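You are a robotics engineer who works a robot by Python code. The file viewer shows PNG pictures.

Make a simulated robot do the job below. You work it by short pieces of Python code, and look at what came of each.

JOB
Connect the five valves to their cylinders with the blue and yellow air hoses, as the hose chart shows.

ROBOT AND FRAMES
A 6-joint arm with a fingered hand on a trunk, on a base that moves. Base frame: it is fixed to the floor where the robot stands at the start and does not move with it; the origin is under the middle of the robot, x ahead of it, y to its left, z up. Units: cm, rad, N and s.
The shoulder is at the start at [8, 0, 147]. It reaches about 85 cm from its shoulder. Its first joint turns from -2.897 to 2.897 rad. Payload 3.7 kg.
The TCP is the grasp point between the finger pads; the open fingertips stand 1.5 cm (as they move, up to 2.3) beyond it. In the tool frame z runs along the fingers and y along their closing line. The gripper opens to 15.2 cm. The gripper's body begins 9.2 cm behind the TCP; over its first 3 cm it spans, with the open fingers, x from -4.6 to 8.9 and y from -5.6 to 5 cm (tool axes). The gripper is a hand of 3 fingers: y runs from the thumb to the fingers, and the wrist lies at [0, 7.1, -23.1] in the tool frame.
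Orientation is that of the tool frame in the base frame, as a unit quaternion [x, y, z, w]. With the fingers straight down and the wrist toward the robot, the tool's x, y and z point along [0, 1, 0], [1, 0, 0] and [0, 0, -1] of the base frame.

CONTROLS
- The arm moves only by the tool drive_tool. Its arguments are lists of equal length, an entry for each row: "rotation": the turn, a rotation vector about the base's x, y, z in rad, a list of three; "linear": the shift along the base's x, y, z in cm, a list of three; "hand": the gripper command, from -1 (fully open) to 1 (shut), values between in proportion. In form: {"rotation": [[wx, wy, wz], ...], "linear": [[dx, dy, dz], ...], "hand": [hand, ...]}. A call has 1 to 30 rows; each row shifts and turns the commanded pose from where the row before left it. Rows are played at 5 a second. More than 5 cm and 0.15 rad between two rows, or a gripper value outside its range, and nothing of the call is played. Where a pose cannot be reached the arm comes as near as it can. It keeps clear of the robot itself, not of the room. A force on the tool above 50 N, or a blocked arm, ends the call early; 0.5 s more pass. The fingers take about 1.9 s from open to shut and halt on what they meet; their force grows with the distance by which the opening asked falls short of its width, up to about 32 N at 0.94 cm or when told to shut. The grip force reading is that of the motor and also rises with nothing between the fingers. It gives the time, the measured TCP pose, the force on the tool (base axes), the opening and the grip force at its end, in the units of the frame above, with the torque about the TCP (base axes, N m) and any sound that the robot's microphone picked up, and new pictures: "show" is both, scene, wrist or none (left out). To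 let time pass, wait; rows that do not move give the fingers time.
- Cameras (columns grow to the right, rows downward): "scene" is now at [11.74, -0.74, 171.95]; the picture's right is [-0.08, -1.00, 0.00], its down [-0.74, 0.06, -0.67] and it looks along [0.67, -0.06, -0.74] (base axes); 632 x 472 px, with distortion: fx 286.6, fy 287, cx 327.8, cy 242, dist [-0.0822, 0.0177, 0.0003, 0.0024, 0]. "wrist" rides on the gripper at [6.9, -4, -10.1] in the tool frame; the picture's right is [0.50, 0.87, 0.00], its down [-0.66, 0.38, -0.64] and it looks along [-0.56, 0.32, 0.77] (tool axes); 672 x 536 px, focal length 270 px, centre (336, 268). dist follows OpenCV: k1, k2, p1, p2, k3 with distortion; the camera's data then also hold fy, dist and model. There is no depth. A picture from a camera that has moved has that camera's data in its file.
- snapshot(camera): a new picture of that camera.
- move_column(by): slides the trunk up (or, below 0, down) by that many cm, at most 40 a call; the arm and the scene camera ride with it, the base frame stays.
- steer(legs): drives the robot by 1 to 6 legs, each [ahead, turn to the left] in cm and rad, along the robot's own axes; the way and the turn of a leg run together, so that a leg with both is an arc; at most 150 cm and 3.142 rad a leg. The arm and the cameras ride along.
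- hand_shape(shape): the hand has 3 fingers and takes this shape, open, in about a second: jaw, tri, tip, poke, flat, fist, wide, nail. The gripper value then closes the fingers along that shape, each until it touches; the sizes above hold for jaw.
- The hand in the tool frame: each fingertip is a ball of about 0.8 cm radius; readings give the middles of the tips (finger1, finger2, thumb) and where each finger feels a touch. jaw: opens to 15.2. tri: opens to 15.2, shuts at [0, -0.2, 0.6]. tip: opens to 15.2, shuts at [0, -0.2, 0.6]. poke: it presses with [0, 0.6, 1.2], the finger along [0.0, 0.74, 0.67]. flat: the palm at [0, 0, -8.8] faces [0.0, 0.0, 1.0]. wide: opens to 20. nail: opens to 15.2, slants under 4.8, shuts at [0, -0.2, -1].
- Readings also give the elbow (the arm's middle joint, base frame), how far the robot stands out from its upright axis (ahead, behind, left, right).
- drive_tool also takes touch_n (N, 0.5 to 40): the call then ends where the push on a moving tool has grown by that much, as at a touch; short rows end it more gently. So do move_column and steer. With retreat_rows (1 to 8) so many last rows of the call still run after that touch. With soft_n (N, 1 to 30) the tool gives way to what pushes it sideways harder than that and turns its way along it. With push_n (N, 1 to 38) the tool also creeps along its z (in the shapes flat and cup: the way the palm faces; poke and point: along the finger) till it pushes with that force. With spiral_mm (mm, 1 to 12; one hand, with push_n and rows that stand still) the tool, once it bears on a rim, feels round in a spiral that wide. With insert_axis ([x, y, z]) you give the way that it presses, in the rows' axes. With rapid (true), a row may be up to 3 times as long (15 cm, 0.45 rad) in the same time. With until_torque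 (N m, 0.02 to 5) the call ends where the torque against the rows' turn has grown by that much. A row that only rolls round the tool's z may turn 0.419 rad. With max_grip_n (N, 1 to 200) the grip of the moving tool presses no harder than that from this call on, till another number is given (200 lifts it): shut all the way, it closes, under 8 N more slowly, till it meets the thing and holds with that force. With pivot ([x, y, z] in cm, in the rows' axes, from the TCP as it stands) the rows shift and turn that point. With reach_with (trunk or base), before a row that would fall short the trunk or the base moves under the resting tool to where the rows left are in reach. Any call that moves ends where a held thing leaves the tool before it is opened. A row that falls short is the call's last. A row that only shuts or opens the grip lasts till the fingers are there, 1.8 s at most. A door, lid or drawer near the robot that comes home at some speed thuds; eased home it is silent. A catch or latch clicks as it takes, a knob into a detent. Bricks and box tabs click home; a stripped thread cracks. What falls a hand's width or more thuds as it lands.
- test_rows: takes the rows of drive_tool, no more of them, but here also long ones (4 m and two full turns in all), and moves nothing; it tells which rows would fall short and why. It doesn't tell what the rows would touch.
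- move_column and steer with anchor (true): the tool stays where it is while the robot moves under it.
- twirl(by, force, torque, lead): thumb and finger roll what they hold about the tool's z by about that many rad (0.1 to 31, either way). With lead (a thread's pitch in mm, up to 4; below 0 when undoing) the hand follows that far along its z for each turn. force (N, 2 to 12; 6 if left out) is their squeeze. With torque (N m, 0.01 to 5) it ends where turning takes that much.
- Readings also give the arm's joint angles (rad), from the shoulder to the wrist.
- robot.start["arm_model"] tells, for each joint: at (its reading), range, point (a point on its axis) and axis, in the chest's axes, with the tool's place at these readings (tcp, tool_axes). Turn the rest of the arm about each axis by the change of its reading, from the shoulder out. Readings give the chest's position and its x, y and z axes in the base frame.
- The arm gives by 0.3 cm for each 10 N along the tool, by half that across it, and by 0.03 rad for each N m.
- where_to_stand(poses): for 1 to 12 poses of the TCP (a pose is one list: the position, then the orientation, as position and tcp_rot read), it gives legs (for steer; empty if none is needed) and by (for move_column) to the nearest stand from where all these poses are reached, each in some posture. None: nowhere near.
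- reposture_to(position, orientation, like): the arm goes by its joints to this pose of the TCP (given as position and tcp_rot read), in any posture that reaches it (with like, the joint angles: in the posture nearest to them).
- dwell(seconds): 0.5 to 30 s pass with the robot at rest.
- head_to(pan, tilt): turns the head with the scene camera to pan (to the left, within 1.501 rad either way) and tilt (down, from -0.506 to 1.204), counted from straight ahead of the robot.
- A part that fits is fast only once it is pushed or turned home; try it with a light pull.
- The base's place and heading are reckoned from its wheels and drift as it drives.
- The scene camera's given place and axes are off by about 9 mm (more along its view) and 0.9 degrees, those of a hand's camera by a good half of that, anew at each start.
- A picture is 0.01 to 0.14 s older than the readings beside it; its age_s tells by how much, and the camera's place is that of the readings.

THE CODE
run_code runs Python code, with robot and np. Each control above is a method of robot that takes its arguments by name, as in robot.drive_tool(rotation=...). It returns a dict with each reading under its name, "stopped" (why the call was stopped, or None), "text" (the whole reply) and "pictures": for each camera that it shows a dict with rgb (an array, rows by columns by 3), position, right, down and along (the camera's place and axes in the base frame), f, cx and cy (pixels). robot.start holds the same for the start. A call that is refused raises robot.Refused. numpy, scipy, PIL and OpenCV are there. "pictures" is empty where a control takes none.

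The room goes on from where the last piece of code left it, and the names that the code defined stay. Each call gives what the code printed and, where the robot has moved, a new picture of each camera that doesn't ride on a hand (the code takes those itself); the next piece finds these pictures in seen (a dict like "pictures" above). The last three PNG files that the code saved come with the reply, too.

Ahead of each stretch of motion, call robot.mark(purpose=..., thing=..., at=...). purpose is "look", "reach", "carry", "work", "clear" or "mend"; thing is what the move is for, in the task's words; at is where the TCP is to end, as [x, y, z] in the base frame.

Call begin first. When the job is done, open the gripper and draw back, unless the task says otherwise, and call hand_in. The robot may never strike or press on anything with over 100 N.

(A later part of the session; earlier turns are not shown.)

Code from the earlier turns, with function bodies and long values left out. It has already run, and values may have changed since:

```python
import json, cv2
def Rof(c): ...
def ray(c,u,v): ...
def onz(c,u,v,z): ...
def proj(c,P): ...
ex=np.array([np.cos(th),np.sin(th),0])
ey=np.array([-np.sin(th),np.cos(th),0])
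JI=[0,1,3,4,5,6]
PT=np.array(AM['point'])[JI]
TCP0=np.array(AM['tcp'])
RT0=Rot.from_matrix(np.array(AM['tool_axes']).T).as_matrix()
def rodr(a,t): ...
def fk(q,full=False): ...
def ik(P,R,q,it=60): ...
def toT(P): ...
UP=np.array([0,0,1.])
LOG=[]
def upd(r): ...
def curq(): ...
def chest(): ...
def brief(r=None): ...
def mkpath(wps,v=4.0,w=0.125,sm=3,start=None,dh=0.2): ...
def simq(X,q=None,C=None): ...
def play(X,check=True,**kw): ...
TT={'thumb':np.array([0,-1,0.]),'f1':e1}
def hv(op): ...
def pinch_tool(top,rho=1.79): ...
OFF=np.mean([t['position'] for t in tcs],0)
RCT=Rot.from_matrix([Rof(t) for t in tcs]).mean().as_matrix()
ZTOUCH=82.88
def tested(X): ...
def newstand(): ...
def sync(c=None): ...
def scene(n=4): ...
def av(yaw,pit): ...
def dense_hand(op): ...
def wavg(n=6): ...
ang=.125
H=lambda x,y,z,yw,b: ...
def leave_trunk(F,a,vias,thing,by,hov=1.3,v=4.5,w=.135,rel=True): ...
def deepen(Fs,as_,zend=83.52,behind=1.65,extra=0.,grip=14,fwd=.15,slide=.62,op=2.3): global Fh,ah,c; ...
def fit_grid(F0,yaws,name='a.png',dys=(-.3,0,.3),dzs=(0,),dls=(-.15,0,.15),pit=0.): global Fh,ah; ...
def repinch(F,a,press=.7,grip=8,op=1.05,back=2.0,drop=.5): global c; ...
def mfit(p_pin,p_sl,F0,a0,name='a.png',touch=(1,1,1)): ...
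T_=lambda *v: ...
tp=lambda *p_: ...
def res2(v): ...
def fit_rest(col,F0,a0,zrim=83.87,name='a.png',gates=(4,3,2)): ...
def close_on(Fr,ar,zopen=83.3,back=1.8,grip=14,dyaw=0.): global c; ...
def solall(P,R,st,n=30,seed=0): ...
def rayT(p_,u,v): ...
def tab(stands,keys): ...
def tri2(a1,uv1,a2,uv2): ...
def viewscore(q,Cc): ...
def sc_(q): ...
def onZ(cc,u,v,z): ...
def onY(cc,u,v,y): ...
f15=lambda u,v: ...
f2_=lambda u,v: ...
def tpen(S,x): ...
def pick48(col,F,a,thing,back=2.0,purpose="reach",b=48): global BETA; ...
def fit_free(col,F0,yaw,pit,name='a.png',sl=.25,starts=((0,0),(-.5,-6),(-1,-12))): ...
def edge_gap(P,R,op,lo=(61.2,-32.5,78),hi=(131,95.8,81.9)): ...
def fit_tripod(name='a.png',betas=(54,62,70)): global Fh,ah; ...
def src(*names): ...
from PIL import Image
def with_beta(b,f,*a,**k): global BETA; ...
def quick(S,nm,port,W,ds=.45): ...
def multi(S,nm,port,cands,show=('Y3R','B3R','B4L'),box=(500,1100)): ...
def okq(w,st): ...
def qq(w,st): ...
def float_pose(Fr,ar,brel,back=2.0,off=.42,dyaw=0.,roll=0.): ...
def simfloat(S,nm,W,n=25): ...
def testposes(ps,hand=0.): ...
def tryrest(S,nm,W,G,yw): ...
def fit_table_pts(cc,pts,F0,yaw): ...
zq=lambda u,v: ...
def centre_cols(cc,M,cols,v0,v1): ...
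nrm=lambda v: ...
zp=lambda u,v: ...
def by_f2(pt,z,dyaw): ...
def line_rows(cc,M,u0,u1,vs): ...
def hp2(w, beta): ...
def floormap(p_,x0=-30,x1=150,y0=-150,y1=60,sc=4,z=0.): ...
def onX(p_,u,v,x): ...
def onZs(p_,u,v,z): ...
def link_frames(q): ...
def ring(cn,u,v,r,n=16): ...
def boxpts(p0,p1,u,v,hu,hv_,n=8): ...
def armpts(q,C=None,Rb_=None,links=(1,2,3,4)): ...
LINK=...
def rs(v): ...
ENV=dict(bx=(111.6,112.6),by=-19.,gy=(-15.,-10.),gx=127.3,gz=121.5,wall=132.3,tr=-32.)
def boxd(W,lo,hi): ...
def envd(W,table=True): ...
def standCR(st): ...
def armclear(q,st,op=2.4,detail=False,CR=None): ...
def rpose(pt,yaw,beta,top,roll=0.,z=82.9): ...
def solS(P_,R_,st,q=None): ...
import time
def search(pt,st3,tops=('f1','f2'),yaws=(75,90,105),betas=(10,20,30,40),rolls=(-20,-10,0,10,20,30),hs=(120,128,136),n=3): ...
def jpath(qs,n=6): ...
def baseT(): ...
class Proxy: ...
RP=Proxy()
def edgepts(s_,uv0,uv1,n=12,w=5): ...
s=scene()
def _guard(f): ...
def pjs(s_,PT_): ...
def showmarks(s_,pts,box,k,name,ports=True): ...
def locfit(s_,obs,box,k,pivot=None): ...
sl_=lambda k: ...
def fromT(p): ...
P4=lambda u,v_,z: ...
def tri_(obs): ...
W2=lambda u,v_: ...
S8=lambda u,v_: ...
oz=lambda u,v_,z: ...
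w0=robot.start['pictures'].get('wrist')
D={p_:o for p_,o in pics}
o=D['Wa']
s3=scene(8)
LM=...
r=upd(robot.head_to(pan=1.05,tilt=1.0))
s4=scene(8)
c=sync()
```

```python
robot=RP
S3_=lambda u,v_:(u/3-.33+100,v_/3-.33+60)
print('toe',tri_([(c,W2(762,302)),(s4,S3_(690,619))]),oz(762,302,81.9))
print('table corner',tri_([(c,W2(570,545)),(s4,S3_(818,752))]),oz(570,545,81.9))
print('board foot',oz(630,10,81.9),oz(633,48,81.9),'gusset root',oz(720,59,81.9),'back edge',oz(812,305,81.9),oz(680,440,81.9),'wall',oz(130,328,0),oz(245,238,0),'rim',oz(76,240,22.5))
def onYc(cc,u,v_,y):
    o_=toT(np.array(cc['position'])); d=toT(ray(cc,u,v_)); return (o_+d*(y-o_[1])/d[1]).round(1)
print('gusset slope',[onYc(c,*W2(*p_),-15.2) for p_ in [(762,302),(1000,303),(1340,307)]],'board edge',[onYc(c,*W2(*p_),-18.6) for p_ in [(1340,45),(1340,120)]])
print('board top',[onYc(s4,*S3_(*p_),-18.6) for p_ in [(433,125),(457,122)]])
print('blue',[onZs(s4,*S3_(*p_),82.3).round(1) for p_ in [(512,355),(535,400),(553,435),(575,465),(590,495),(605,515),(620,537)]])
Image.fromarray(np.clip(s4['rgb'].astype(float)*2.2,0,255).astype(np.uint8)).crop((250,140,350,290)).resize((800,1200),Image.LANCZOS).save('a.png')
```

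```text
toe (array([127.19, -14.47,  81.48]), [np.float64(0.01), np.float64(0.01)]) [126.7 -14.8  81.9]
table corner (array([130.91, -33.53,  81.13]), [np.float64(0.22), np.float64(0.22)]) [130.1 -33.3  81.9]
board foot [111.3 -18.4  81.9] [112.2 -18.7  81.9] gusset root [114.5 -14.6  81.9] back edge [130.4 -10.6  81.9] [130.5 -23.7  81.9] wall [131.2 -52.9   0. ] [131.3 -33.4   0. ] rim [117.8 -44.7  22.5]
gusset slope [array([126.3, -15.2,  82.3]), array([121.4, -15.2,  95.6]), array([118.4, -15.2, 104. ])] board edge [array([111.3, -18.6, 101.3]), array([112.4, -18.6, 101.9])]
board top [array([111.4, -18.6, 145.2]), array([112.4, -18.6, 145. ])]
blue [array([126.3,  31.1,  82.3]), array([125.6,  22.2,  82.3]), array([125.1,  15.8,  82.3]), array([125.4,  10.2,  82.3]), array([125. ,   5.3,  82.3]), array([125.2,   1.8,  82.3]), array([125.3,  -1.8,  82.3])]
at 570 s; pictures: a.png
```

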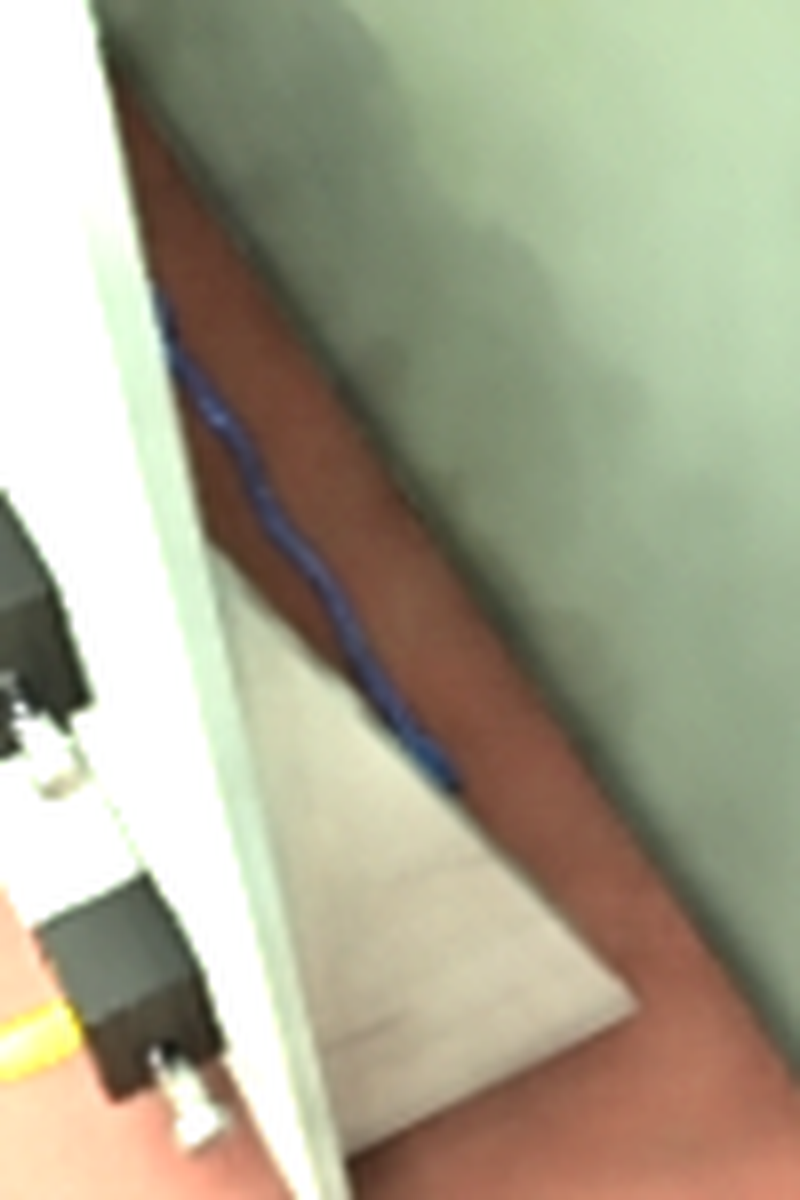

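```python
robot=RP
ENV.update(tr=-33.3,gy=(-14.9,-13.0),gx=126.9,gz=121.3,by=-18.7,bx=(111.3,112.4),wall=131.5)
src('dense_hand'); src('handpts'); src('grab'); print(ZTOUCH)
print({k:(v.min(0).round(1).tolist(),v.max(0).round(1).tolist(),len(v)) for k,v in LINK.items()})
print(dense_hand(2.4).round(1).tolist())
```

```text
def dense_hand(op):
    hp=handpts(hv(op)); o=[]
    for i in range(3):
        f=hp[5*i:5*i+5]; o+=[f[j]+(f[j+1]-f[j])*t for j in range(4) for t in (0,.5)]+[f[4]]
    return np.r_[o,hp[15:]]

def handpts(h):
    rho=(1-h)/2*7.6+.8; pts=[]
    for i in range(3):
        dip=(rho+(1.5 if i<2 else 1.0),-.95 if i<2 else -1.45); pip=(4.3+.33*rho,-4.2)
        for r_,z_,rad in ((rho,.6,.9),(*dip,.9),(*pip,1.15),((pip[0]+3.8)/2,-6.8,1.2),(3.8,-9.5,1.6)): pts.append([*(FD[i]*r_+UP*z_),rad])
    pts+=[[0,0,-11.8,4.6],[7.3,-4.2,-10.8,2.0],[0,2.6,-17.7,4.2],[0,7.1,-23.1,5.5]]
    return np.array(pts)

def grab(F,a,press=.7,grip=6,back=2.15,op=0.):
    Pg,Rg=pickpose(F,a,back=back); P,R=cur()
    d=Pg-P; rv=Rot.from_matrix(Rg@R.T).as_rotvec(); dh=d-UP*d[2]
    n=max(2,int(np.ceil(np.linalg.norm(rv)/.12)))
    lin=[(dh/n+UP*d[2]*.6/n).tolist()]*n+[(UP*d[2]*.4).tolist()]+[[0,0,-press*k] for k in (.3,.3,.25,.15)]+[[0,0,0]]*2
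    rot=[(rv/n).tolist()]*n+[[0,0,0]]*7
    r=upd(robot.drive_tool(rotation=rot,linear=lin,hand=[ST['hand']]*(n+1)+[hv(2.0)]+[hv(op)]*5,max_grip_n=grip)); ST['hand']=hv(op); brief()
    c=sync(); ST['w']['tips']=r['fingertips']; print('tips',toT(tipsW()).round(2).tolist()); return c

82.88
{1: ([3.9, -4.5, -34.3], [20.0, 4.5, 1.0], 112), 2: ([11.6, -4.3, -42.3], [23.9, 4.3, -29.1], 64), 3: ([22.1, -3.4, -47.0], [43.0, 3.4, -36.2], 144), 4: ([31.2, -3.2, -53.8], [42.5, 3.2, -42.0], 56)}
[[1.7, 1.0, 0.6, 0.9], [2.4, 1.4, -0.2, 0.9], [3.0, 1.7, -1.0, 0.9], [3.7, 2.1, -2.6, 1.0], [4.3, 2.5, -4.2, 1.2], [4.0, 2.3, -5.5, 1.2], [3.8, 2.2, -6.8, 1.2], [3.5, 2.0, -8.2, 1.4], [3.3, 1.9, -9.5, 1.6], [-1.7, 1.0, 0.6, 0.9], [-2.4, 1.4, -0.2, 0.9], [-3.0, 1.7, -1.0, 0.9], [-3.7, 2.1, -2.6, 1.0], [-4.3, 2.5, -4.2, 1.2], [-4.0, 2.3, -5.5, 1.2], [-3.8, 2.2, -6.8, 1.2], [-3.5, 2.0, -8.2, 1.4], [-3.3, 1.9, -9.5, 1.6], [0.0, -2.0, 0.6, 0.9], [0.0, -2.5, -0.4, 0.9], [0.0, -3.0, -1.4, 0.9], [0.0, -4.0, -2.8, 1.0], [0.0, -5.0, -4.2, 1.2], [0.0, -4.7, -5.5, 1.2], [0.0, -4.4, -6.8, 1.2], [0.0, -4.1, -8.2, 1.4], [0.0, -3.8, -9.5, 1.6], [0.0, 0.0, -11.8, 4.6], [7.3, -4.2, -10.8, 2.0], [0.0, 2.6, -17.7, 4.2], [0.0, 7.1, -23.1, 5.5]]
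at 570 s; pictures: none, as the robot has not moved
```

```python
robot=RP
C,Rb=chest(); q_now=curq(); print(toT(C),q_now)
HP=dense_hand(2.6)[:-2]
def camof(P_,R_):
    return dict(position=P_+R_@OFF,right=(R_@RCT)[:,0],down=(R_@RCT)[:,1],along=(R_@RCT)[:,2],f=270.,cx=336,cy=268)
def visible(P_,R_,pts):
    cam=camof(P_,R_); o_=toT(cam['position']); Q=(fromT(pts)-cam['position'])@Rof(cam); u=336+270*Q[:,0]/Q[:,2]; v_=268+270*Q[:,1]/Q[:,2]
    ok=(Q[:,2]>1)&(u>10)&(u<662)&(v_>10)&(v_<470)
    for y_ in (-14.9,-13.):
        t=(y_-o_[1])/(pts[:,1]-o_[1]); X_=o_+t[:,None]*(pts-o_); ok&=~((t>0)&(t<1)&(X_[:,2]<81.9+(126.9-X_[:,0])*2.717))
    t=(-18.7-o_[1])/(pts[:,1]-o_[1]); X_=o_+t[:,None]*(pts-o_); ok&=~((t>0)&(t<1)&(X_[:,0]<112.4))
    Wh=toT(P_+HP[:27,:3]@R_.T); d=pts-o_; d/=np.linalg.norm(d,axis=1)[:,None]; rel=Wh-o_; al=d@rel.T; dist=np.sqrt(np.maximum((rel**2).sum(1)[None]-al**2,0)); ok&=(dist>HP[:27,3][None]*1.1).all(1)
    return ok
G_=np.array([(x,y,82.5) for x in np.arange(113.5,128,2) for y in (-11,-8,-5,-2,1,4,8,14)])
rng=np.random.default_rng(0); outl=[]
for i in range(30000):
    q=np.array([rng.uniform(-1.35,-1.05),rng.uniform(.2,1.1),rng.uniform(.8,2.0),rng.uniform(-.8,.8),rng.uniform(-1.95,-1.),rng.uniform(-.5,3)])
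    P_,R_=fk(q); P_=C+Rb@P_; R_=Rb@R_; t_=toT(P_)
    if not(115<t_[0]<128 and 94<t_[2]<118): continue
    vs=visible(P_,R_,G_).mean()
    if vs<.6: continue
    d,k=armclear(q,None,2.6,CR=(C,Rb))
    if d>1.5: outl.append((round(vs,2),round(d,1),k,q.round(2).tolist(),t_.round(0).tolist(),toT(R_[:,2]).round(2).tolist(),toT(P_+R_@OFF).round(0).tolist()))
outl.sort(key=lambda o:-(o[0]+.05*o[1]))
for o in outl[:15]: print(o)
print(len(outl))
```

```text
[ 96.08 -59.48 142.03] [-1.19 -0.28  2.35  0.26 -1.93  0.59]
(np.float64(0.94), np.float64(3.2), 'hand-wall', [-1.16, 0.74, 1.69, 0.49, -1.83, 1.95], [124.0, -7.0, 115.0], [0.35, 0.28, -0.9], [122.0, -2.0, 127.0])
(np.float64(0.98), np.float64(2.4), 'hand-wall', [-1.13, 0.69, 1.92, 0.37, -1.79, 2.58], [124.0, -11.0, 118.0], [0.19, 0.2, -0.96], [127.0, -8.0, 129.0])
(np.float64(0.94), np.float64(2.5), 'hand-board', [-1.16, 0.72, 1.64, 0.58, -1.94, 1.56], [123.0, -6.0, 113.0], [0.33, 0.39, -0.86], [118.0, -3.0, 124.0])
(np.float64(0.98), np.float64(1.5), 'hand-wall', [-1.21, 0.85, 1.43, 0.31, -1.52, 2.71], [122.0, -3.0, 114.0], [0.06, 0.12, -0.99], [128.0, 1.0, 125.0])
(np.float64(0.89), np.float64(3.0), 'hand-board', [-1.15, 0.69, 1.94, 0.41, -1.93, 2.48], [123.0, -13.0, 117.0], [0.22, 0.13, -0.97], [125.0, -8.0, 128.0])
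(np.float64(0.94), np.float64(2.0), 'hand-wall', [-1.19, 1.0, 1.12, 0.49, -1.38, 2.73], [120.0, 2.0, 116.0], [-0.14, 0.14, -0.98], [127.0, 5.0, 125.0])
(np.float64(0.88), np.float64(2.9), 'arm-board', [-1.2, 0.59, 1.67, 0.36, -1.35, 2.52], [122.0, -5.0, 110.0], [0.17, 0.29, -0.94], [126.0, -3.0, 121.0])
(np.float64(0.88), np.float64(2.9), 'arm-board', [-1.19, 0.71, 1.45, 0.49, -1.35, 2.43], [121.0, -2.0, 110.0], [0.07, 0.27, -0.96], [125.0, 1.0, 121.0])
(np.float64(0.92), np.float64(2.0), 'hand-board', [-1.19, 0.89, 1.24, 0.64, -1.62, 2.12], [120.0, -2.0, 112.0], [0.06, 0.16, -0.98], [121.0, 4.0, 123.0])
(np.float64(0.88), np.float64(2.6), 'hand-board', [-1.1, 0.68, 1.66, 0.77, -1.85, 1.93], [121.0, -8.0, 112.0], [0.11, 0.31, -0.94], [120.0, -4.0, 124.0])
(np.float64(0.91), np.float64(2.0), 'hand-gusset', [-1.14, 0.64, 1.52, 0.58, -1.46, 2.3], [122.0, -6.0, 107.0], [0.06, 0.23, -0.97], [125.0, -1.0, 119.0])
(np.float64(0.91), np.float64(1.9), 'hand-board', [-1.18, 0.57, 1.95, 0.38, -1.74, 2.15], [123.0, -11.0, 114.0], [0.38, 0.29, -0.88], [122.0, -7.0, 126.0])
(np.float64(0.92), np.float64(1.7), 'hand-gusset', [-1.13, 0.6, 1.78, 0.45, -1.61, 2.58], [122.0, -10.0, 111.0], [0.07, 0.18, -0.98], [127.0, -6.0, 122.0])
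(np.float64(0.88), np.float64(2.5), 'hand-gusset', [-1.15, 0.64, 1.4, 0.56, -1.36, 2.32], [121.0, -5.0, 104.0], [0.03, 0.2, -0.98], [126.0, -0.0, 115.0])
(np.float64(0.89), np.float64(2.2), 'arm-board', [-1.21, 0.98, 0.9, 0.46, -1.33, 2.51], [120.0, -0.0, 107.0], [-0.05, -0.0, -1.0], [126.0, 6.0, 117.0])
134
at 570 s; pictures: none, as the robot has not moved
```

```python
robot=RP
def genR(az,tx,ty):
    "tool pointing down with its y axis at azimuth az; then leaned: wrist towards +x by tx, towards -y by ty (deg)"
    y_=av(az,0); z_=np.array([0,0,-1.]); R_=np.array([np.cross(y_,z_),y_,z_]).T
    R_=rodr(np.array([0,1.,0]),np.radians(tx))@rodr(np.array([1.,0,0]),np.radians(ty))@R_
    return fromT(R_.T).T
def solC(P_,R_,h,q=None,base=None):
    C_,Rb_=chest(); C_=C_.copy(); C_[2]=h
    if base is not None: C_,Rb_=standCR((*base,h))
    d=Rb_.T@(P_-C_)
    for s_ in ([q] if q is not None else [])+[np.array([-np.arctan2(d[1],d[0]-8),.7,.9,a4,-1.5,a6]) for a4,a6 in ((.5,1),(.4,2.4),(0,0),(-.4,-1),(-.3,-2.5))]:
        q_,e=ik(d,Rb_.T@R_,s_,it=35)
        if e<.02 and q_[4]<0 and q_[2]>.38: return q_,(C_,Rb_)
    return None,None
def scan(pt,az,txs,tys,top=None,hs=(116,122,128,134),base=None):
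    for ty in tys:
        row=[]
        for tx in txs:
            R_=genR(az,tx,ty); P_=fromT([pt[0],pt[1],82.9])-R_@(pinch_tool(top,1.6) if top else np.array([0,0,0.])); best=(-99,'',0); q=None
            for h in hs:
                q_,CR=solC(P_,R_,h,q,base)
                if q_ is None: continue
                q=q_; d,k=armclear(q,None,2.4,CR=CR)
                if d>best[0]: best=(d,k,h)
            row.append('%5.1f %-11s %3d'%best if best[0]>-99 else ' '*21)
        print('az',az,'ty%3d'%ty,'|'.join(row))
txs=(-15,-10,-5,0,5,10); print(txs)
scan((125.2,-.6),30,txs,(20,30,40),'f1'); scan((125.2,-.6),-90,txs,(15,25,35),'thumb'); scan((125.2,-.6),150,txs,(20,30,40),'f2')
scan((125.2,-.6),-60,txs,(0,8),None); scan((125.2,-.6),-30,txs,(0,8),None)
```

```text
(-15, -10, -5, 0, 5, 10)
az 30 ty 20  -0.6 arm-gusset  116| -0.3 arm-gusset  116|                     |                     |                     |                     
az 30 ty 30   0.0 arm-gusset  128| -0.2 arm-wall    116| -2.3 arm-wall    116| -4.3 arm-wall    116| -6.3 arm-wall    116|                     
az 30 ty 40   0.1 arm-gusset  128| -0.5 arm-wall    116| -2.5 arm-wall    116| -4.3 arm-wall    128| -6.0 arm-wall    128| -7.8 arm-wall    122
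az -90 ty 15  -0.8 arm-gusset  116| -0.8 arm-gusset  134| -1.9 hand-wall   128| -3.0 hand-wall   128| -4.0 hand-wall   134| -5.0 hand-wall   128
az -90 ty 25  -0.6 arm-gusset  128| -0.7 hand-wall   128| -1.9 hand-wall   116| -3.0 hand-wall   116| -4.1 hand-wall   116| -5.0 hand-wall   128
az -90 ty 35  -0.8 arm-gusset  134| -0.8 hand-wall   128| -1.9 hand-wall   128| -3.0 hand-wall   116| -4.0 hand-wall   116| -5.0 hand-wall   116
az 150 ty 20  -4.0 arm-cyl     122| -2.6 arm-cyl     122| -1.4 arm-cyl     116| -0.8 arm-gusset  122| -0.7 arm-gusset  122| -0.9 arm-gusset  116
az 150 ty 30  -3.3 arm-cyl     134| -1.9 arm-cyl     116| -1.7 hand-gusset 122| -1.2 hand-gusset 122| -0.7 hand-gusset 128| -0.6 arm-gusset  128
az 150 ty 40  -2.8 hand-gusset 122| -2.6 hand-gusset 134| -2.3 hand-gusset 134| -1.9 hand-gusset 134| -1.6 hand-gusset 122| -1.3 hand-gusset 122
az -60 ty  0  -0.7 arm-gusset  116| -0.6 arm-gusset  116|  0.1 arm-gusset  122| -1.7 arm-wall    116| -3.8 arm-wall    116|                     
az -60 ty  8  -0.5 arm-gusset  122| -0.3 arm-gusset  128|  0.2 arm-wall    122| -1.7 arm-wall    128| -3.6 arm-wall    122| -5.4 arm-wall    122
az -30 ty  0  -0.8 arm-gusset  116|                     |                     |                     |                     |                     
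az -30 ty  8   0.0 arm-gusset  128| -0.4 arm-wall    116| -2.4 arm-wall    122| -4.3 arm-wall    116|                     |
at 570 s; pictures: none, as the robot has not moved
```

```python
robot=RP
from scipy.optimize import minimize
def clr(q,CR,op=2.4):
    C_,R_=CR; A=armpts(q,C_,R_); P_,Rt=fk(q); hp=dense_hand(op)[:-2]; Wh=toT(C_+(P_+hp[:,:3]@Rt.T)@R_.T); out={}
    for k,v in envd(toT(np.vstack(list(A.values())))).items(): out['arm-'+k]=v.min()
    for k,v in envd(Wh,False).items(): out['hand-'+k]=(v-hp[:,3]).min()
    out['cam-table']=Wh[-1,2]-2-81.9; return out
def optpose(pt,top,az0,base,daz=15,txr=(-25,25),tyr=(18,50),h0=125,x0=None,z=82.9):
    memo={'q':None}
    def ev(v):
        az,tx,ty,h=v; R_=genR(az,tx,ty); P_=fromT([pt[0],pt[1],z])-R_@(pinch_tool(top,1.6) if top else np.zeros(3))
        C_,Rb_=standCR((*base,h)); d=Rb_.T@(P_-C_)
        if memo['q'] is None: memo['q']=np.array([-np.arctan2(d[1],d[0]-8),.8,.8,.3*np.sign(90-az if az>-90 else -1),-1.5,np.clip(np.radians(80-az),-2.9,2.9)])
        q,e=ik(d,Rb_.T@R_,memo['q'],it=25)
        if e<.5: memo['q']=q
        return q,e,clr(q,(C_,Rb_))
    def cost(v):
        q,e,o=ev(v); a=np.array(list(o.values())); sm=-np.log(np.exp(-a/.25).sum())*.25
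        pen=max(0,abs(v[0]-az0)-daz)+max(0,txr[0]-v[1],v[1]-txr[1])+max(0,tyr[0]-v[2],v[2]-tyr[1])+max(0,v[3]-147,108-v[3])
        return -sm+3*e+pen*.3+10*max(0,.45-q[2])+10*max(0,-1.96-q[4])
    best=None
    for x_ in ([x0] if x0 is not None else [[az0,tx,np.mean(tyr),h0] for tx in (-10,8)]):
        x_=np.array(x_,float); memo['q']=None
        o=minimize(cost,x_,method='Nelder-Mead',options=dict(initial_simplex=x_+np.r_[np.zeros((1,4)),np.diag([8,6,6,6])],maxfev=220,xatol=.2,fatol=.01))
        q,e,cl=ev(o.x)
        if best is None or o.fun<best[0]: best=(o.fun,o.x,q,e,cl)
    print(top,'base',base,'az,tx,ty,h',best[1].round(0),'q',best[2].round(2),'e',round(best[3],2),{k:round(float(v),1) for k,v in best[4].items() if v<2.5}); return best
t0=time.time()
for base in [(96.1,-59.4,.2),(103,-59.2,0)]:
    optpose((125.2,-.6),'f1',30,base); optpose((125.2,-.6),'thumb',-90,base); optpose((125.2,-.6),'f2',150,base)
    optpose((125.2,-.6),None,-60,base,txr=(-8,8),tyr=(-8,12)); optpose((125.2,-.6),None,0,base,daz=180,txr=(-30,30),tyr=(-20,60))
print(time.time()-t0)
```

```text
f1 base (96.1, -59.4, 0.2) az,tx,ty,h [ 24. -14.  34. 132.] q [-1.13  1.79  0.03  2.82 -2.01 -2.97] e 90.43 {'arm-wall': -2.1}
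thumb base (96.1, -59.4, 0.2) az,tx,ty,h [-75.  -8.  33. 111.] q [-1.1   0.63  1.62  0.62 -1.15  2.35] e 0.0 {'arm-gusset': -0.0, 'arm-table': 0.7, 'hand-gusset': 1.7, 'hand-wall': 0.4}
f2 base (96.1, -59.4, 0.2) az,tx,ty,h [162.   3.  20. 117.] q [-1.28  0.96  0.99 -0.55 -1.65 -1.54] e 0.0 {'arm-board': -0.4, 'arm-gusset': -0.6, 'arm-cyl': 0.6, 'hand-gusset': 1.7, 'hand-wall': 0.4}
None base (96.1, -59.4, 0.2) az,tx,ty,h [-66.  -6.   9. 133.] q [-1.15  1.14  0.03  0.99 -0.58  1.49] e 7.65 {'arm-wall': 1.0, 'hand-wall': -1.1}
None base (96.1, -59.4, 0.2) az,tx,ty,h [ 14. -17.  30. 133.] q [-1.15  1.07  0.03  0.54 -1.09  0.43] e 0.41 {'arm-gusset': 1.5, 'arm-wall': 1.1, 'hand-board': 1.7, 'hand-gusset': 2.1, 'hand-wall': 2.3}
f1 base (103, -59.2, 0) az,tx,ty,h [ 29. -13.  28. 134.] q [-1.27  1.64  0.43  2.86 -1.66 -2.74] e 99.3 {'arm-wall': -1.3}
thumb base (103, -59.2, 0) az,tx,ty,h [-75. -10.  33. 114.] q [-1.26  0.52  1.71  0.46 -1.08  2.44] e 0.0 {'arm-gusset': -0.0, 'arm-table': 1.1, 'hand-gusset': 1.8, 'hand-wall': 0.8}
f2 base (103, -59.2, 0) az,tx,ty,h [153.   9.  27. 136.] q [-1.35  0.85  0.49 -0.46 -1.17 -1.02] e 0.0 {'arm-gusset': 0.0, 'arm-wall': 1.7, 'hand-gusset': 0.4, 'hand-wall': -0.1}
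None base (103, -59.2, 0) az,tx,ty,h [-63.  -8.   8. 137.] q [-1.29  1.93  0.03  2.79 -2.01 -1.01] e 112.57 {'arm-wall': 0.5}
None base (103, -59.2, 0) az,tx,ty,h [  8. -17.  26. 136.] q [-1.28  1.57  0.43  2.82 -1.87 -2.48] e 96.01 {'arm-wall': -1.2}
36.42082858085632
at 570 s; pictures: none, as the robot has not moved
```

```python
robot=RP
import matplotlib; 
```

```text
Traceback (most recent call last):
  File "code472", line 2, in <module>
    import matplotlib;
    ^^^^^^^^^^^^^^^^^
ModuleNotFoundError: No module named 'matplotlib'
at 570 s; pictures: none, as the robot has not moved
```

```python
robot=RP
im=np.full((800,900,3),255,np.uint8); colr={1:(255,0,0),2:(0,160,0),3:(0,0,255),4:(200,0,200)}
f=lambda p_:(int((p_[0]+2)*11),int((5-p_[2])*10.5))
for k,v in LINK.items():
    for p_ in v: cv2.circle(im,f(p_),2,colr[k],-1)
for p_ in PT: cv2.drawMarker(im,f(p_),(0,0,0))
for h_ in dense_hand(2.4): cv2.circle(im,f(TCP0+RT0@h_[:3]),int(h_[3]*10.7),(0,150,150),1)
Image.fromarray(im).save('a.png')
s0_=D['s']; print([l['time'] for l in LOG[-9:]])
l=[l for l in LOG if abs(l['time']-542.7)<.2][-1]; q_=np.array(l['joint angles'])[JI]; A=armpts(q_,np.array(l['chest position']),np.array(l['chest axes']).T)
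box=(370,230,500,390); im=np.array(Image.fromarray(s0_['rgb']).crop(box).resize((910,1120),Image.LANCZOS))
for k,v in A.items():
    for u in proj(s0_,v): cv2.circle(im,tuple(((u+.5-box[:2])*7).astype(int).tolist()),2,(255,255,0) if k==3 else (255,0,255) if k==4 else (255,0,0),-1)
Image.fromarray(im).save('b.png')
```

```text
[541.4, 542.7, 545.5, 549.3, 558.3, 563.7, 566.4, 568.4, 570.0]
at 570 s; pictures: a.png, b.png
```

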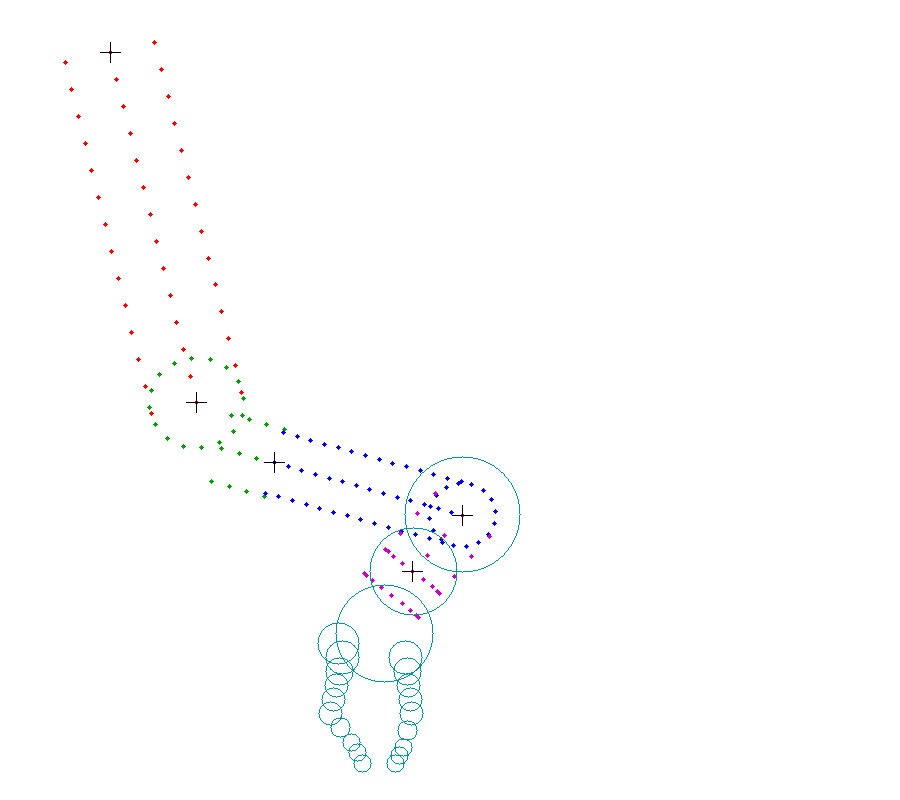

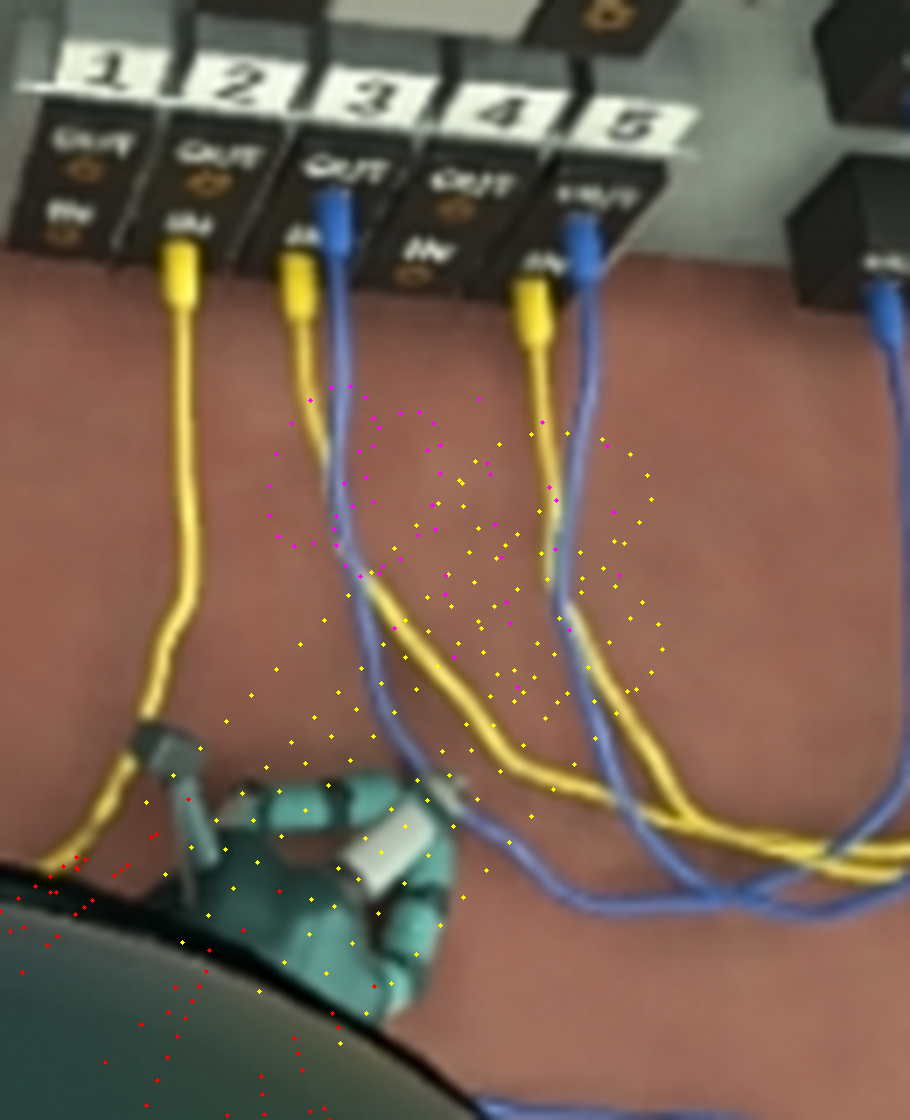

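```python
robot=RP
def pinch_metrics(Rt,top,a):
    "Rt in table axes; a = plug axis towards the hose. beta>0: third finger raised"
    z_=Rt[:,2]; t_=Rt@TT[top]; line=np.cross(z_,t_)
    return np.degrees(np.arcsin(line@a)),np.degrees(np.arcsin(line[2])),np.degrees(np.arcsin(np.clip(t_[2],-1,1))),np.sign(t_@a)
MT=np.array([ex,ey,UP])
def optq(pt,top,base,q0,a=av(90,0),skew=12,roll=15,bmin=20,hr=(108,147),z=82.9,op=2.4,free=False,verbose=True):
    pin=pinch_tool(top,1.6) if top else np.zeros(3)
    def kin(v):
        CR=standCR((*base,v[6]*50)); P_,R_=fk(v[:6]); return CR,toT(CR[0]+CR[1]@(P_+R_@pin)),MT@CR[1]@R_
    def ineq(v):
        CR,G,Rt=kin(v); o=np.array(list(clr(v[:6],CR,op).values()))-v[7]
        if free: return np.r_[o,10*(-Rt[2,2]-.5)]
        if top:
            sk,ro,be,_=pinch_metrics(Rt,top,a); return np.r_[o,(skew-sk)/5,(skew+sk)/5,(roll-ro)/5,(roll+ro)/5,(be-bmin)/5]
        return np.r_[o,(roll-np.degrees(np.arccos(-Rt[2,2])))/5]
    v0=np.r_[q0,2.5,0]; bd=[(-1.5,-.9),(-.3,2.0),(.42,2.5),(-1.5,1.5),(-1.96,-.25),(-2.95,2.95),(hr[0]/50,hr[1]/50),(-9,9)]
    o=minimize(lambda v:-v[7],v0,jac=lambda v:np.r_[np.zeros(7),-1],method='SLSQP',bounds=bd,constraints=[dict(type='eq',fun=lambda v:kin(v)[1]-[pt[0],pt[1],z]),dict(type='ineq',fun=ineq)],options=dict(maxiter=60,eps=2e-3,ftol=.01))
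    CR,G,Rt=kin(o.x); cl=clr(o.x[:6],CR,op)
    if verbose: print(top,base[0],'q',o.x[:6].round(2),'h',round(o.x[6]*50),'err',np.linalg.norm(G-[pt[0],pt[1],z]).round(1),'skew,roll,beta',np.round(pinch_metrics(Rt,top,a)) if top else (ang(Rt[:,1])[0].round(),Rt[:,2].round(2)),{k:round(float(v),1) for k,v in cl.items() if v<min(cl.values())+.5})
    return o.x,Rt,min(cl.values())
t0=time.time()
for base in [(96.1,-59.4,.2),(103,-59.2,0)]:
    optq((125.2,-.6),'f1',base,[-1.15,.8,.9,.45,-1.7,.6],roll=20)
    optq((125.2,-.6),'thumb',base,[-1.15,.8,.9,.45,-1.,2.5],roll=20)
    optq((125.2,-.6),'f2',base,[-1.25,.8,.9,-.45,-1.4,-1.2],roll=20)
    optq((125.2,-.6),None,base,[-1.15,.9,.7,.45,-1.3,2.],roll=10)
    for q6 in (0,1.2,2.4,-1.2): optq((125.2,0),None,base,[-1.15,.8,.9,.3,-1.4,q6],free=True)
print(time.time()-t0)
```

```text
f1 96.1 q [-1.14  0.87  0.44  0.5  -1.25  0.47] h 135 err 0.0 skew,roll,beta [-12.   9.  35.   1.] {'arm-gusset': 1.2, 'arm-wall': 1.2, 'hand-board': 1.4, 'hand-gusset': 1.7}
thumb 96.1 q [-1.1   0.58  0.71  1.37 -0.57  1.33] h 137 err 0.0 skew,roll,beta [12. 14. 29.  1.] {'arm-gusset': 0.0, 'hand-wall': 0.0}
f2 96.1 q [-1.18  0.92  1.16 -0.28 -1.82 -1.29] h 114 err 0.0 skew,roll,beta [ -3. -15.  31.   1.] {'arm-gusset': -0.7, 'hand-gusset': -0.7, 'hand-wall': -0.7}
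None 96.1 q [-1.16  1.04  0.42  0.58 -1.13  1.73] h 127 err 0.0 skew,roll,beta (np.float64(-46.0), array([ 0.16,  0.07, -0.98])) {'arm-gusset': 0.6, 'arm-wall': 0.6}
None 96.1 q [-1.15  0.9   0.42  0.45 -1.3   0.38] h 133 err 0.0 skew,roll,beta (np.float64(23.0), array([ 0.22,  0.56, -0.8 ])) {'arm-gusset': 1.0, 'arm-wall': 1.0, 'hand-board': 1.1}
None 96.1 q [-1.12  0.65  1.    0.78 -1.05  1.56] h 128 err 0.0 skew,roll,beta (np.float64(-44.0), array([ 0.19,  0.42, -0.89])) {'arm-gusset': 1.1, 'arm-wall': 1.2, 'hand-wall': 1.3}
None 96.1 q [-1.15  0.93  0.42  0.72 -0.92  1.58] h 132 err 0.0 skew,roll,beta (np.float64(-48.0), array([ 0.17,  0.2 , -0.97])) {'arm-gusset': 1.1, 'arm-wall': 1.1, 'hand-wall': 1.1}
None 96.1 q [-1.26  0.96  0.54 -0.51 -1.31 -1.24] h 128 err 0.0 skew,roll,beta (np.float64(157.0), array([-0.08,  0.38, -0.92])) {'arm-gusset': -0.7}
f1 103 q [-1.3   0.93  0.42  0.42 -1.35  0.76] h 134 err 0.0 skew,roll,beta [-12.  11.  25.   1.] {'arm-gusset': 1.5, 'arm-wall': 1.5, 'hand-board': 1.5}
thumb 103 q [-1.28  0.55  1.56  0.4  -1.06  2.51] h 119 err 0.0 skew,roll,beta [12. 13. 22.  1.] {'arm-gusset': 0.1, 'hand-wall': 0.1}
f2 103 q [-1.36  1.    0.42 -0.42 -1.43 -0.98] h 130 err 0.0 skew,roll,beta [ -6. -10.  20.   1.] {'arm-gusset': 0.0, 'hand-gusset': 0.0, 'hand-wall': 0.0}
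None 103 q [-1.3   0.95  0.5   0.49 -1.08  1.93] h 130 err 0.0 skew,roll,beta (np.float64(-48.0), array([ 0.17,  0.  , -0.98])) {'arm-gusset': 1.1, 'arm-wall': 1.1, 'hand-wall': 1.1}
None 103 q [-1.31  0.9   0.42 -0.06 -1.38 -0.29] h 134 err 0.0 skew,roll,beta (np.float64(94.0), array([ 0.  ,  0.58, -0.81])) {'arm-gusset': 1.0, 'hand-gusset': 1.0, 'hand-wall': 1.0}
None 103 q [-1.27  0.76  0.43  0.82 -0.81  1.08] h 139 err 0.0 skew,roll,beta (np.float64(-27.0), array([ 0.26,  0.39, -0.88])) {'arm-gusset': 1.7, 'arm-wall': 1.7}
None 103 q [-1.29  0.91  0.42  0.58 -1.06  1.37] h 134 err 0.0 skew,roll,beta (np.float64(-25.0), array([ 0.26,  0.2 , -0.94])) {'arm-gusset': 1.3, 'arm-wall': 1.3}
None 103 q [-1.35  1.12  0.42 -0.36 -1.67 -0.95] h 123 err 0.0 skew,roll,beta (np.float64(134.0), array([-0.14,  0.31, -0.94])) {'arm-gusset': 0.0, 'hand-gusset': 0.0, 'hand-wall': 0.0}
9.022720336914062
at 570 s; pictures: none, as the robot has not moved
```

```python
robot=RP
outl=[]
for i in range(40000):
    q=np.array([rng.uniform(-1.25,-1.08),rng.uniform(.4,1.1),rng.uniform(.7,1.9),rng.uniform(.1,.8),rng.uniform(-1.95,-1.4),rng.uniform(.5,1.5)])
    P_,R_=fk(q); P_=C+Rb@P_; R_=Rb@R_; t_=toT(P_)
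    if not(119<t_[0]<128 and 94<t_[2]<120): continue
    vs=visible(P_,R_,G_).mean()
    if vs<.7: continue
    d,k=armclear(q,None,2.6,CR=(C,Rb))
    if d>1.9: outl.append((round(vs,2),round(d,1),k,q.round(2).tolist(),t_.round(0).tolist(),toT(R_[:,2]).round(2).tolist(),toT(P_+R_@OFF).round(0).tolist()))
outl.sort(key=lambda o:-(o[0]+.08*o[1]))
for o in outl[:12]: print(o)
print(len(outl))
```

```text
(np.float64(0.94), np.float64(3.1), 'hand-board', [-1.15, 0.66, 1.77, 0.5, -1.93, 1.48], [125.0, -7.0, 115.0], [0.43, 0.46, -0.78], [118.0, -5.0, 125.0])
(np.float64(0.94), np.float64(3.1), 'hand-wall', [-1.09, 0.65, 1.77, 0.59, -1.94, 1.37], [126.0, -7.0, 115.0], [0.38, 0.52, -0.76], [119.0, -6.0, 125.0])
(np.float64(0.94), np.float64(3.0), 'arm-wall', [-1.18, 0.96, 1.17, 0.54, -1.9, 1.43], [124.0, -1.0, 114.0], [0.29, 0.3, -0.91], [118.0, 3.0, 124.0])
(np.float64(0.91), np.float64(3.3), 'hand-board', [-1.15, 0.64, 1.74, 0.5, -1.81, 1.42], [126.0, -5.0, 114.0], [0.44, 0.51, -0.74], [118.0, -4.0, 124.0])
(np.float64(0.92), np.float64(3.1), 'arm-board', [-1.19, 0.72, 1.69, 0.38, -1.92, 1.47], [126.0, -6.0, 115.0], [0.5, 0.4, -0.77], [118.0, -3.0, 125.0])
(np.float64(0.91), np.float64(2.9), 'arm-board', [-1.19, 0.86, 1.25, 0.44, -1.84, 1.29], [126.0, -1.0, 111.0], [0.39, 0.36, -0.85], [118.0, 2.0, 120.0])
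(np.float64(0.91), np.float64(2.9), 'hand-gusset', [-1.15, 0.58, 1.78, 0.44, -1.78, 1.4], [126.0, -6.0, 113.0], [0.48, 0.5, -0.72], [118.0, -5.0, 123.0])
(np.float64(0.95), np.float64(2.4), 'hand-wall', [-1.2, 1.09, 1.04, 0.44, -1.82, 1.24], [127.0, 3.0, 119.0], [0.39, 0.41, -0.82], [119.0, 6.0, 128.0])
(np.float64(0.94), np.float64(2.5), 'hand-wall', [-1.16, 0.83, 1.44, 0.48, -1.91, 1.19], [126.0, -2.0, 115.0], [0.39, 0.5, -0.77], [118.0, -0.0, 125.0])
(np.float64(0.94), np.float64(2.5), 'hand-wall', [-1.14, 0.78, 1.56, 0.52, -1.91, 1.17], [126.0, -2.0, 116.0], [0.39, 0.56, -0.73], [118.0, -2.0, 125.0])
(np.float64(0.91), np.float64(2.8), 'hand-board', [-1.13, 0.62, 1.69, 0.54, -1.86, 1.31], [125.0, -6.0, 111.0], [0.38, 0.51, -0.77], [118.0, -5.0, 122.0])
(np.float64(0.94), np.float64(2.4), 'hand-wall', [-1.16, 0.9, 1.4, 0.49, -1.92, 1.15], [126.0, -0.0, 118.0], [0.38, 0.54, -0.75], [118.0, 1.0, 127.0])
336
at 570 s; pictures: none, as the robot has not moved
```

```python
robot=RP
def chk(X,k=2,op=2.6,C_=None,q=None):
    qs,es=simq(X,q,C_); CR=chest() if C_ is None else (C_,chest()[1])
    for i in list(range(0,len(X),k))+[len(X)-1]:
        o=clr(qs[i],CR,op); kk=min(o,key=o.get); print(i,qs[i].round(2),round(es[i],1),toT(X[i,:3]).round(1),kk,round(o[kk],1))
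    return qs
q_look=[-1.16,.70,1.62,.5,-1.88,1.25]
X=mkpath([(p_,r_,hv(2.6),3.5) for p_,r_ in jpath([curq(),[-1.05,.2,2.28,.45,-1.92,.95],q_look])],w=.12); chk(X);
```

```text
0 [-1.19 -0.28  2.35  0.26 -1.93  0.6 ] 0.0 [114.2 -31.4  96.4] arm-shelf 7.4
2 [-1.17 -0.21  2.34  0.29 -1.93  0.65] 0.0 [115.7 -28.9  98.2] hand-board 7.4
4 [-1.12 -0.07  2.32  0.35 -1.93  0.75] 0.0 [118.7 -24.4 102.2] hand-board 5.2
6 [-1.08  0.08  2.3   0.4  -1.93  0.86] 0.0 [121.7 -20.5 106.8] hand-board 1.5
8 [-1.07  0.24  2.21  0.45 -1.92  0.97] 0.0 [124.3 -16.4 110.5] hand-board -1.1
10 [-1.11  0.45  1.95  0.47 -1.91  1.11] 0.0 [125.3 -10.2 111.6] hand-board 0.8
12 [-1.15  0.66  1.68  0.5  -1.89  1.23] 0.0 [125.1  -4.8 113.1] hand-board 1.7
13 [-1.16  0.7   1.62  0.5  -1.88  1.25] 0.0 [125.   -3.7 113.5] hand-board 1.8
at 570 s; pictures: none, as the robot has not moved
```

```python
robot=RP
BD=[(-2.2,-.5),(-.33,2.0),(.42,2.5),(-1.5,1.5),(-1.96,-.25),(-2.95,2.95)]
def optpath(qa,qb,CR=None,nv=2,n=5,want=3.,op=2.6,init=None):
    CR=CR or chest(); qa=np.array(qa,float); qb=np.array(qb,float)
    v0=np.array(init if init is not None else [qa+(qb-qa)*(i+1)/(nv+1) for i in range(nv)],float)
    def pts(v):
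        Q=np.vstack([qa,v.reshape(-1,6),qb]); return Q,np.array([Q[i]+(Q[i+1]-Q[i])*t for i in range(len(Q)-1) for t in np.linspace(0,1,n+1)[1:]])[:-1]
    def cost(v):
        Q,S_=pts(v); d=np.array([list(clr(q,CR,op).values()) for q in S_])
        return (np.maximum(want-d,0)**2).sum()*.3+(np.diff(Q,axis=0)**2*[8,4,2,1,1,.7]).sum()+(np.diff(Q,2,axis=0)**2*[8,4,2,1,1,.7]).sum()*.5
    o=minimize(cost,v0.ravel(),method='L-BFGS-B',bounds=BD*len(v0),options=dict(maxiter=25,eps=2e-3))
    Q,S_=pts(o.x); print(Q.round(2)); print(np.round([min(clr(q,CR,op).values()) for q in S_],1)); return Q
t0=time.time(); q_look=[-1.16,.70,1.62,.5,-1.9,1.35]
Q=optpath(curq(),q_look); print(time.time()-t0)
X=mkpath([(p_,r_,hv(2.6),3.2) for p_,r_ in jpath(Q)],w=.12); chk(X);
```

```text
[[-1.19 -0.28  2.35  0.26 -1.92  0.59]
 [-1.06 -0.18  2.5   0.38 -1.96  1.04]
 [-1.06  0.15  2.38  0.31 -1.9   1.42]
 [-1.16  0.7   1.62  0.5  -1.9   1.35]]
[8.1 8.7 9.2 9.8 9.2 6.8 4.8 3.1 2.5 2.8 2.6 2.5 2.1 2.7]
13.317313432693481
0 [-1.19 -0.28  2.35  0.26 -1.93  0.6 ] 0.0 [114.2 -31.4  96.4] arm-shelf 7.4
2 [-1.16 -0.26  2.38  0.28 -1.93  0.69] 0.0 [115.4 -31.1  97.8] arm-shelf 8.1
4 [-1.1  -0.21  2.45  0.34 -1.95  0.89] 0.0 [117.6 -30.9 100.7] arm-shelf 9.4
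6 [-1.06 -0.13  2.47  0.36 -1.95  1.09] 0.0 [120.3 -29.7 103.6] hand-board 7.3
8 [-1.06  0.02  2.43  0.34 -1.93  1.28] 0.0 [123.8 -26.4 106.8] hand-board 3.1
10 [-1.07  0.18  2.32  0.33 -1.91  1.4 ] 0.0 [126.2 -22.2 109.3] hand-board 2.8
12 [-1.1   0.34  2.11  0.38 -1.91  1.4 ] 0.0 [126.6 -16.4 109.8] hand-gusset 2.6
14 [-1.13  0.52  1.88  0.44 -1.9   1.38] 0.0 [126.1 -10.5 110.8] hand-gusset 2.2
16 [-1.15  0.67  1.66  0.49 -1.9   1.36] 0.0 [125.2  -5.8 112.4] hand-board 2.6
17 [-1.16  0.7   1.62  0.5  -1.9   1.35] 0.0 [125.   -4.9 112.7] hand-board 2.4
at 570 s; pictures: none, as the robot has not moved
```

```python
robot=RP
X=mkpath([(p_,r_,hv(2.6),2.6) for p_,r_ in jpath(Q[:3])],w=.11)
robot.mark(purpose="reach",thing="the blue hose behind the board",at=fromT([125.2,-.6,83]).tolist())
r=play(tested(X)); brief(); print(clr(curq(),chest(),2.6))
def both(k=2,box=(220,100,440,330),gain=1.5):
    global c,s
    c=wavg(3); s=scene(4)
    Image.fromarray(np.clip(c['rgb']*gain,0,255).astype(np.uint8)).resize((672*k,536*k),Image.LANCZOS).save('a.png')
    Image.fromarray(np.clip(s['rgb']*1.2,0,255).astype(np.uint8)).crop(box).resize(((box[2]-box[0])*4,(box[3]-box[1])*4),Image.LANCZOS).save('b.png')
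both()
```

```text
t 572.7 stop None P [117.686, -51.838, 109.99] F [0.38, 1.51, 0.6] w 2.45 ff 0.1 q [-1.063, 0.148, 0.0, 2.374, 0.307, -1.901, 1.424] chest z 142.03
   fingertips [[1.84, 1.08, 0.58], [-1.82, 1.16, 0.56], [0.06, -2.09, 0.74]]
   joints allow a turn about the tool's z of [1.396, 0.0]
{'arm-board': np.float64(9.588621368494188), 'arm-gusset': np.float64(13.245986601462247), 'arm-wall': np.float64(10.482864504305141), 'arm-cyl': np.float64(16.45617464628208), 'arm-shelf': np.float64(18.231325890424795), 'arm-table': np.float64(27.46749510840823), 'hand-board': np.float64(3.2854416259546797), 'hand-gusset': np.float64(4.691651429958674), 'hand-wall': np.float64(2.7060691132787213), 'hand-cyl': np.float64(9.133156071202514), 'hand-shelf': np.float64(45.168288456397086), 'cam-table': np.float64(35.59111818158739)}
at 573 s; pictures: scene, a.png, b.png
```

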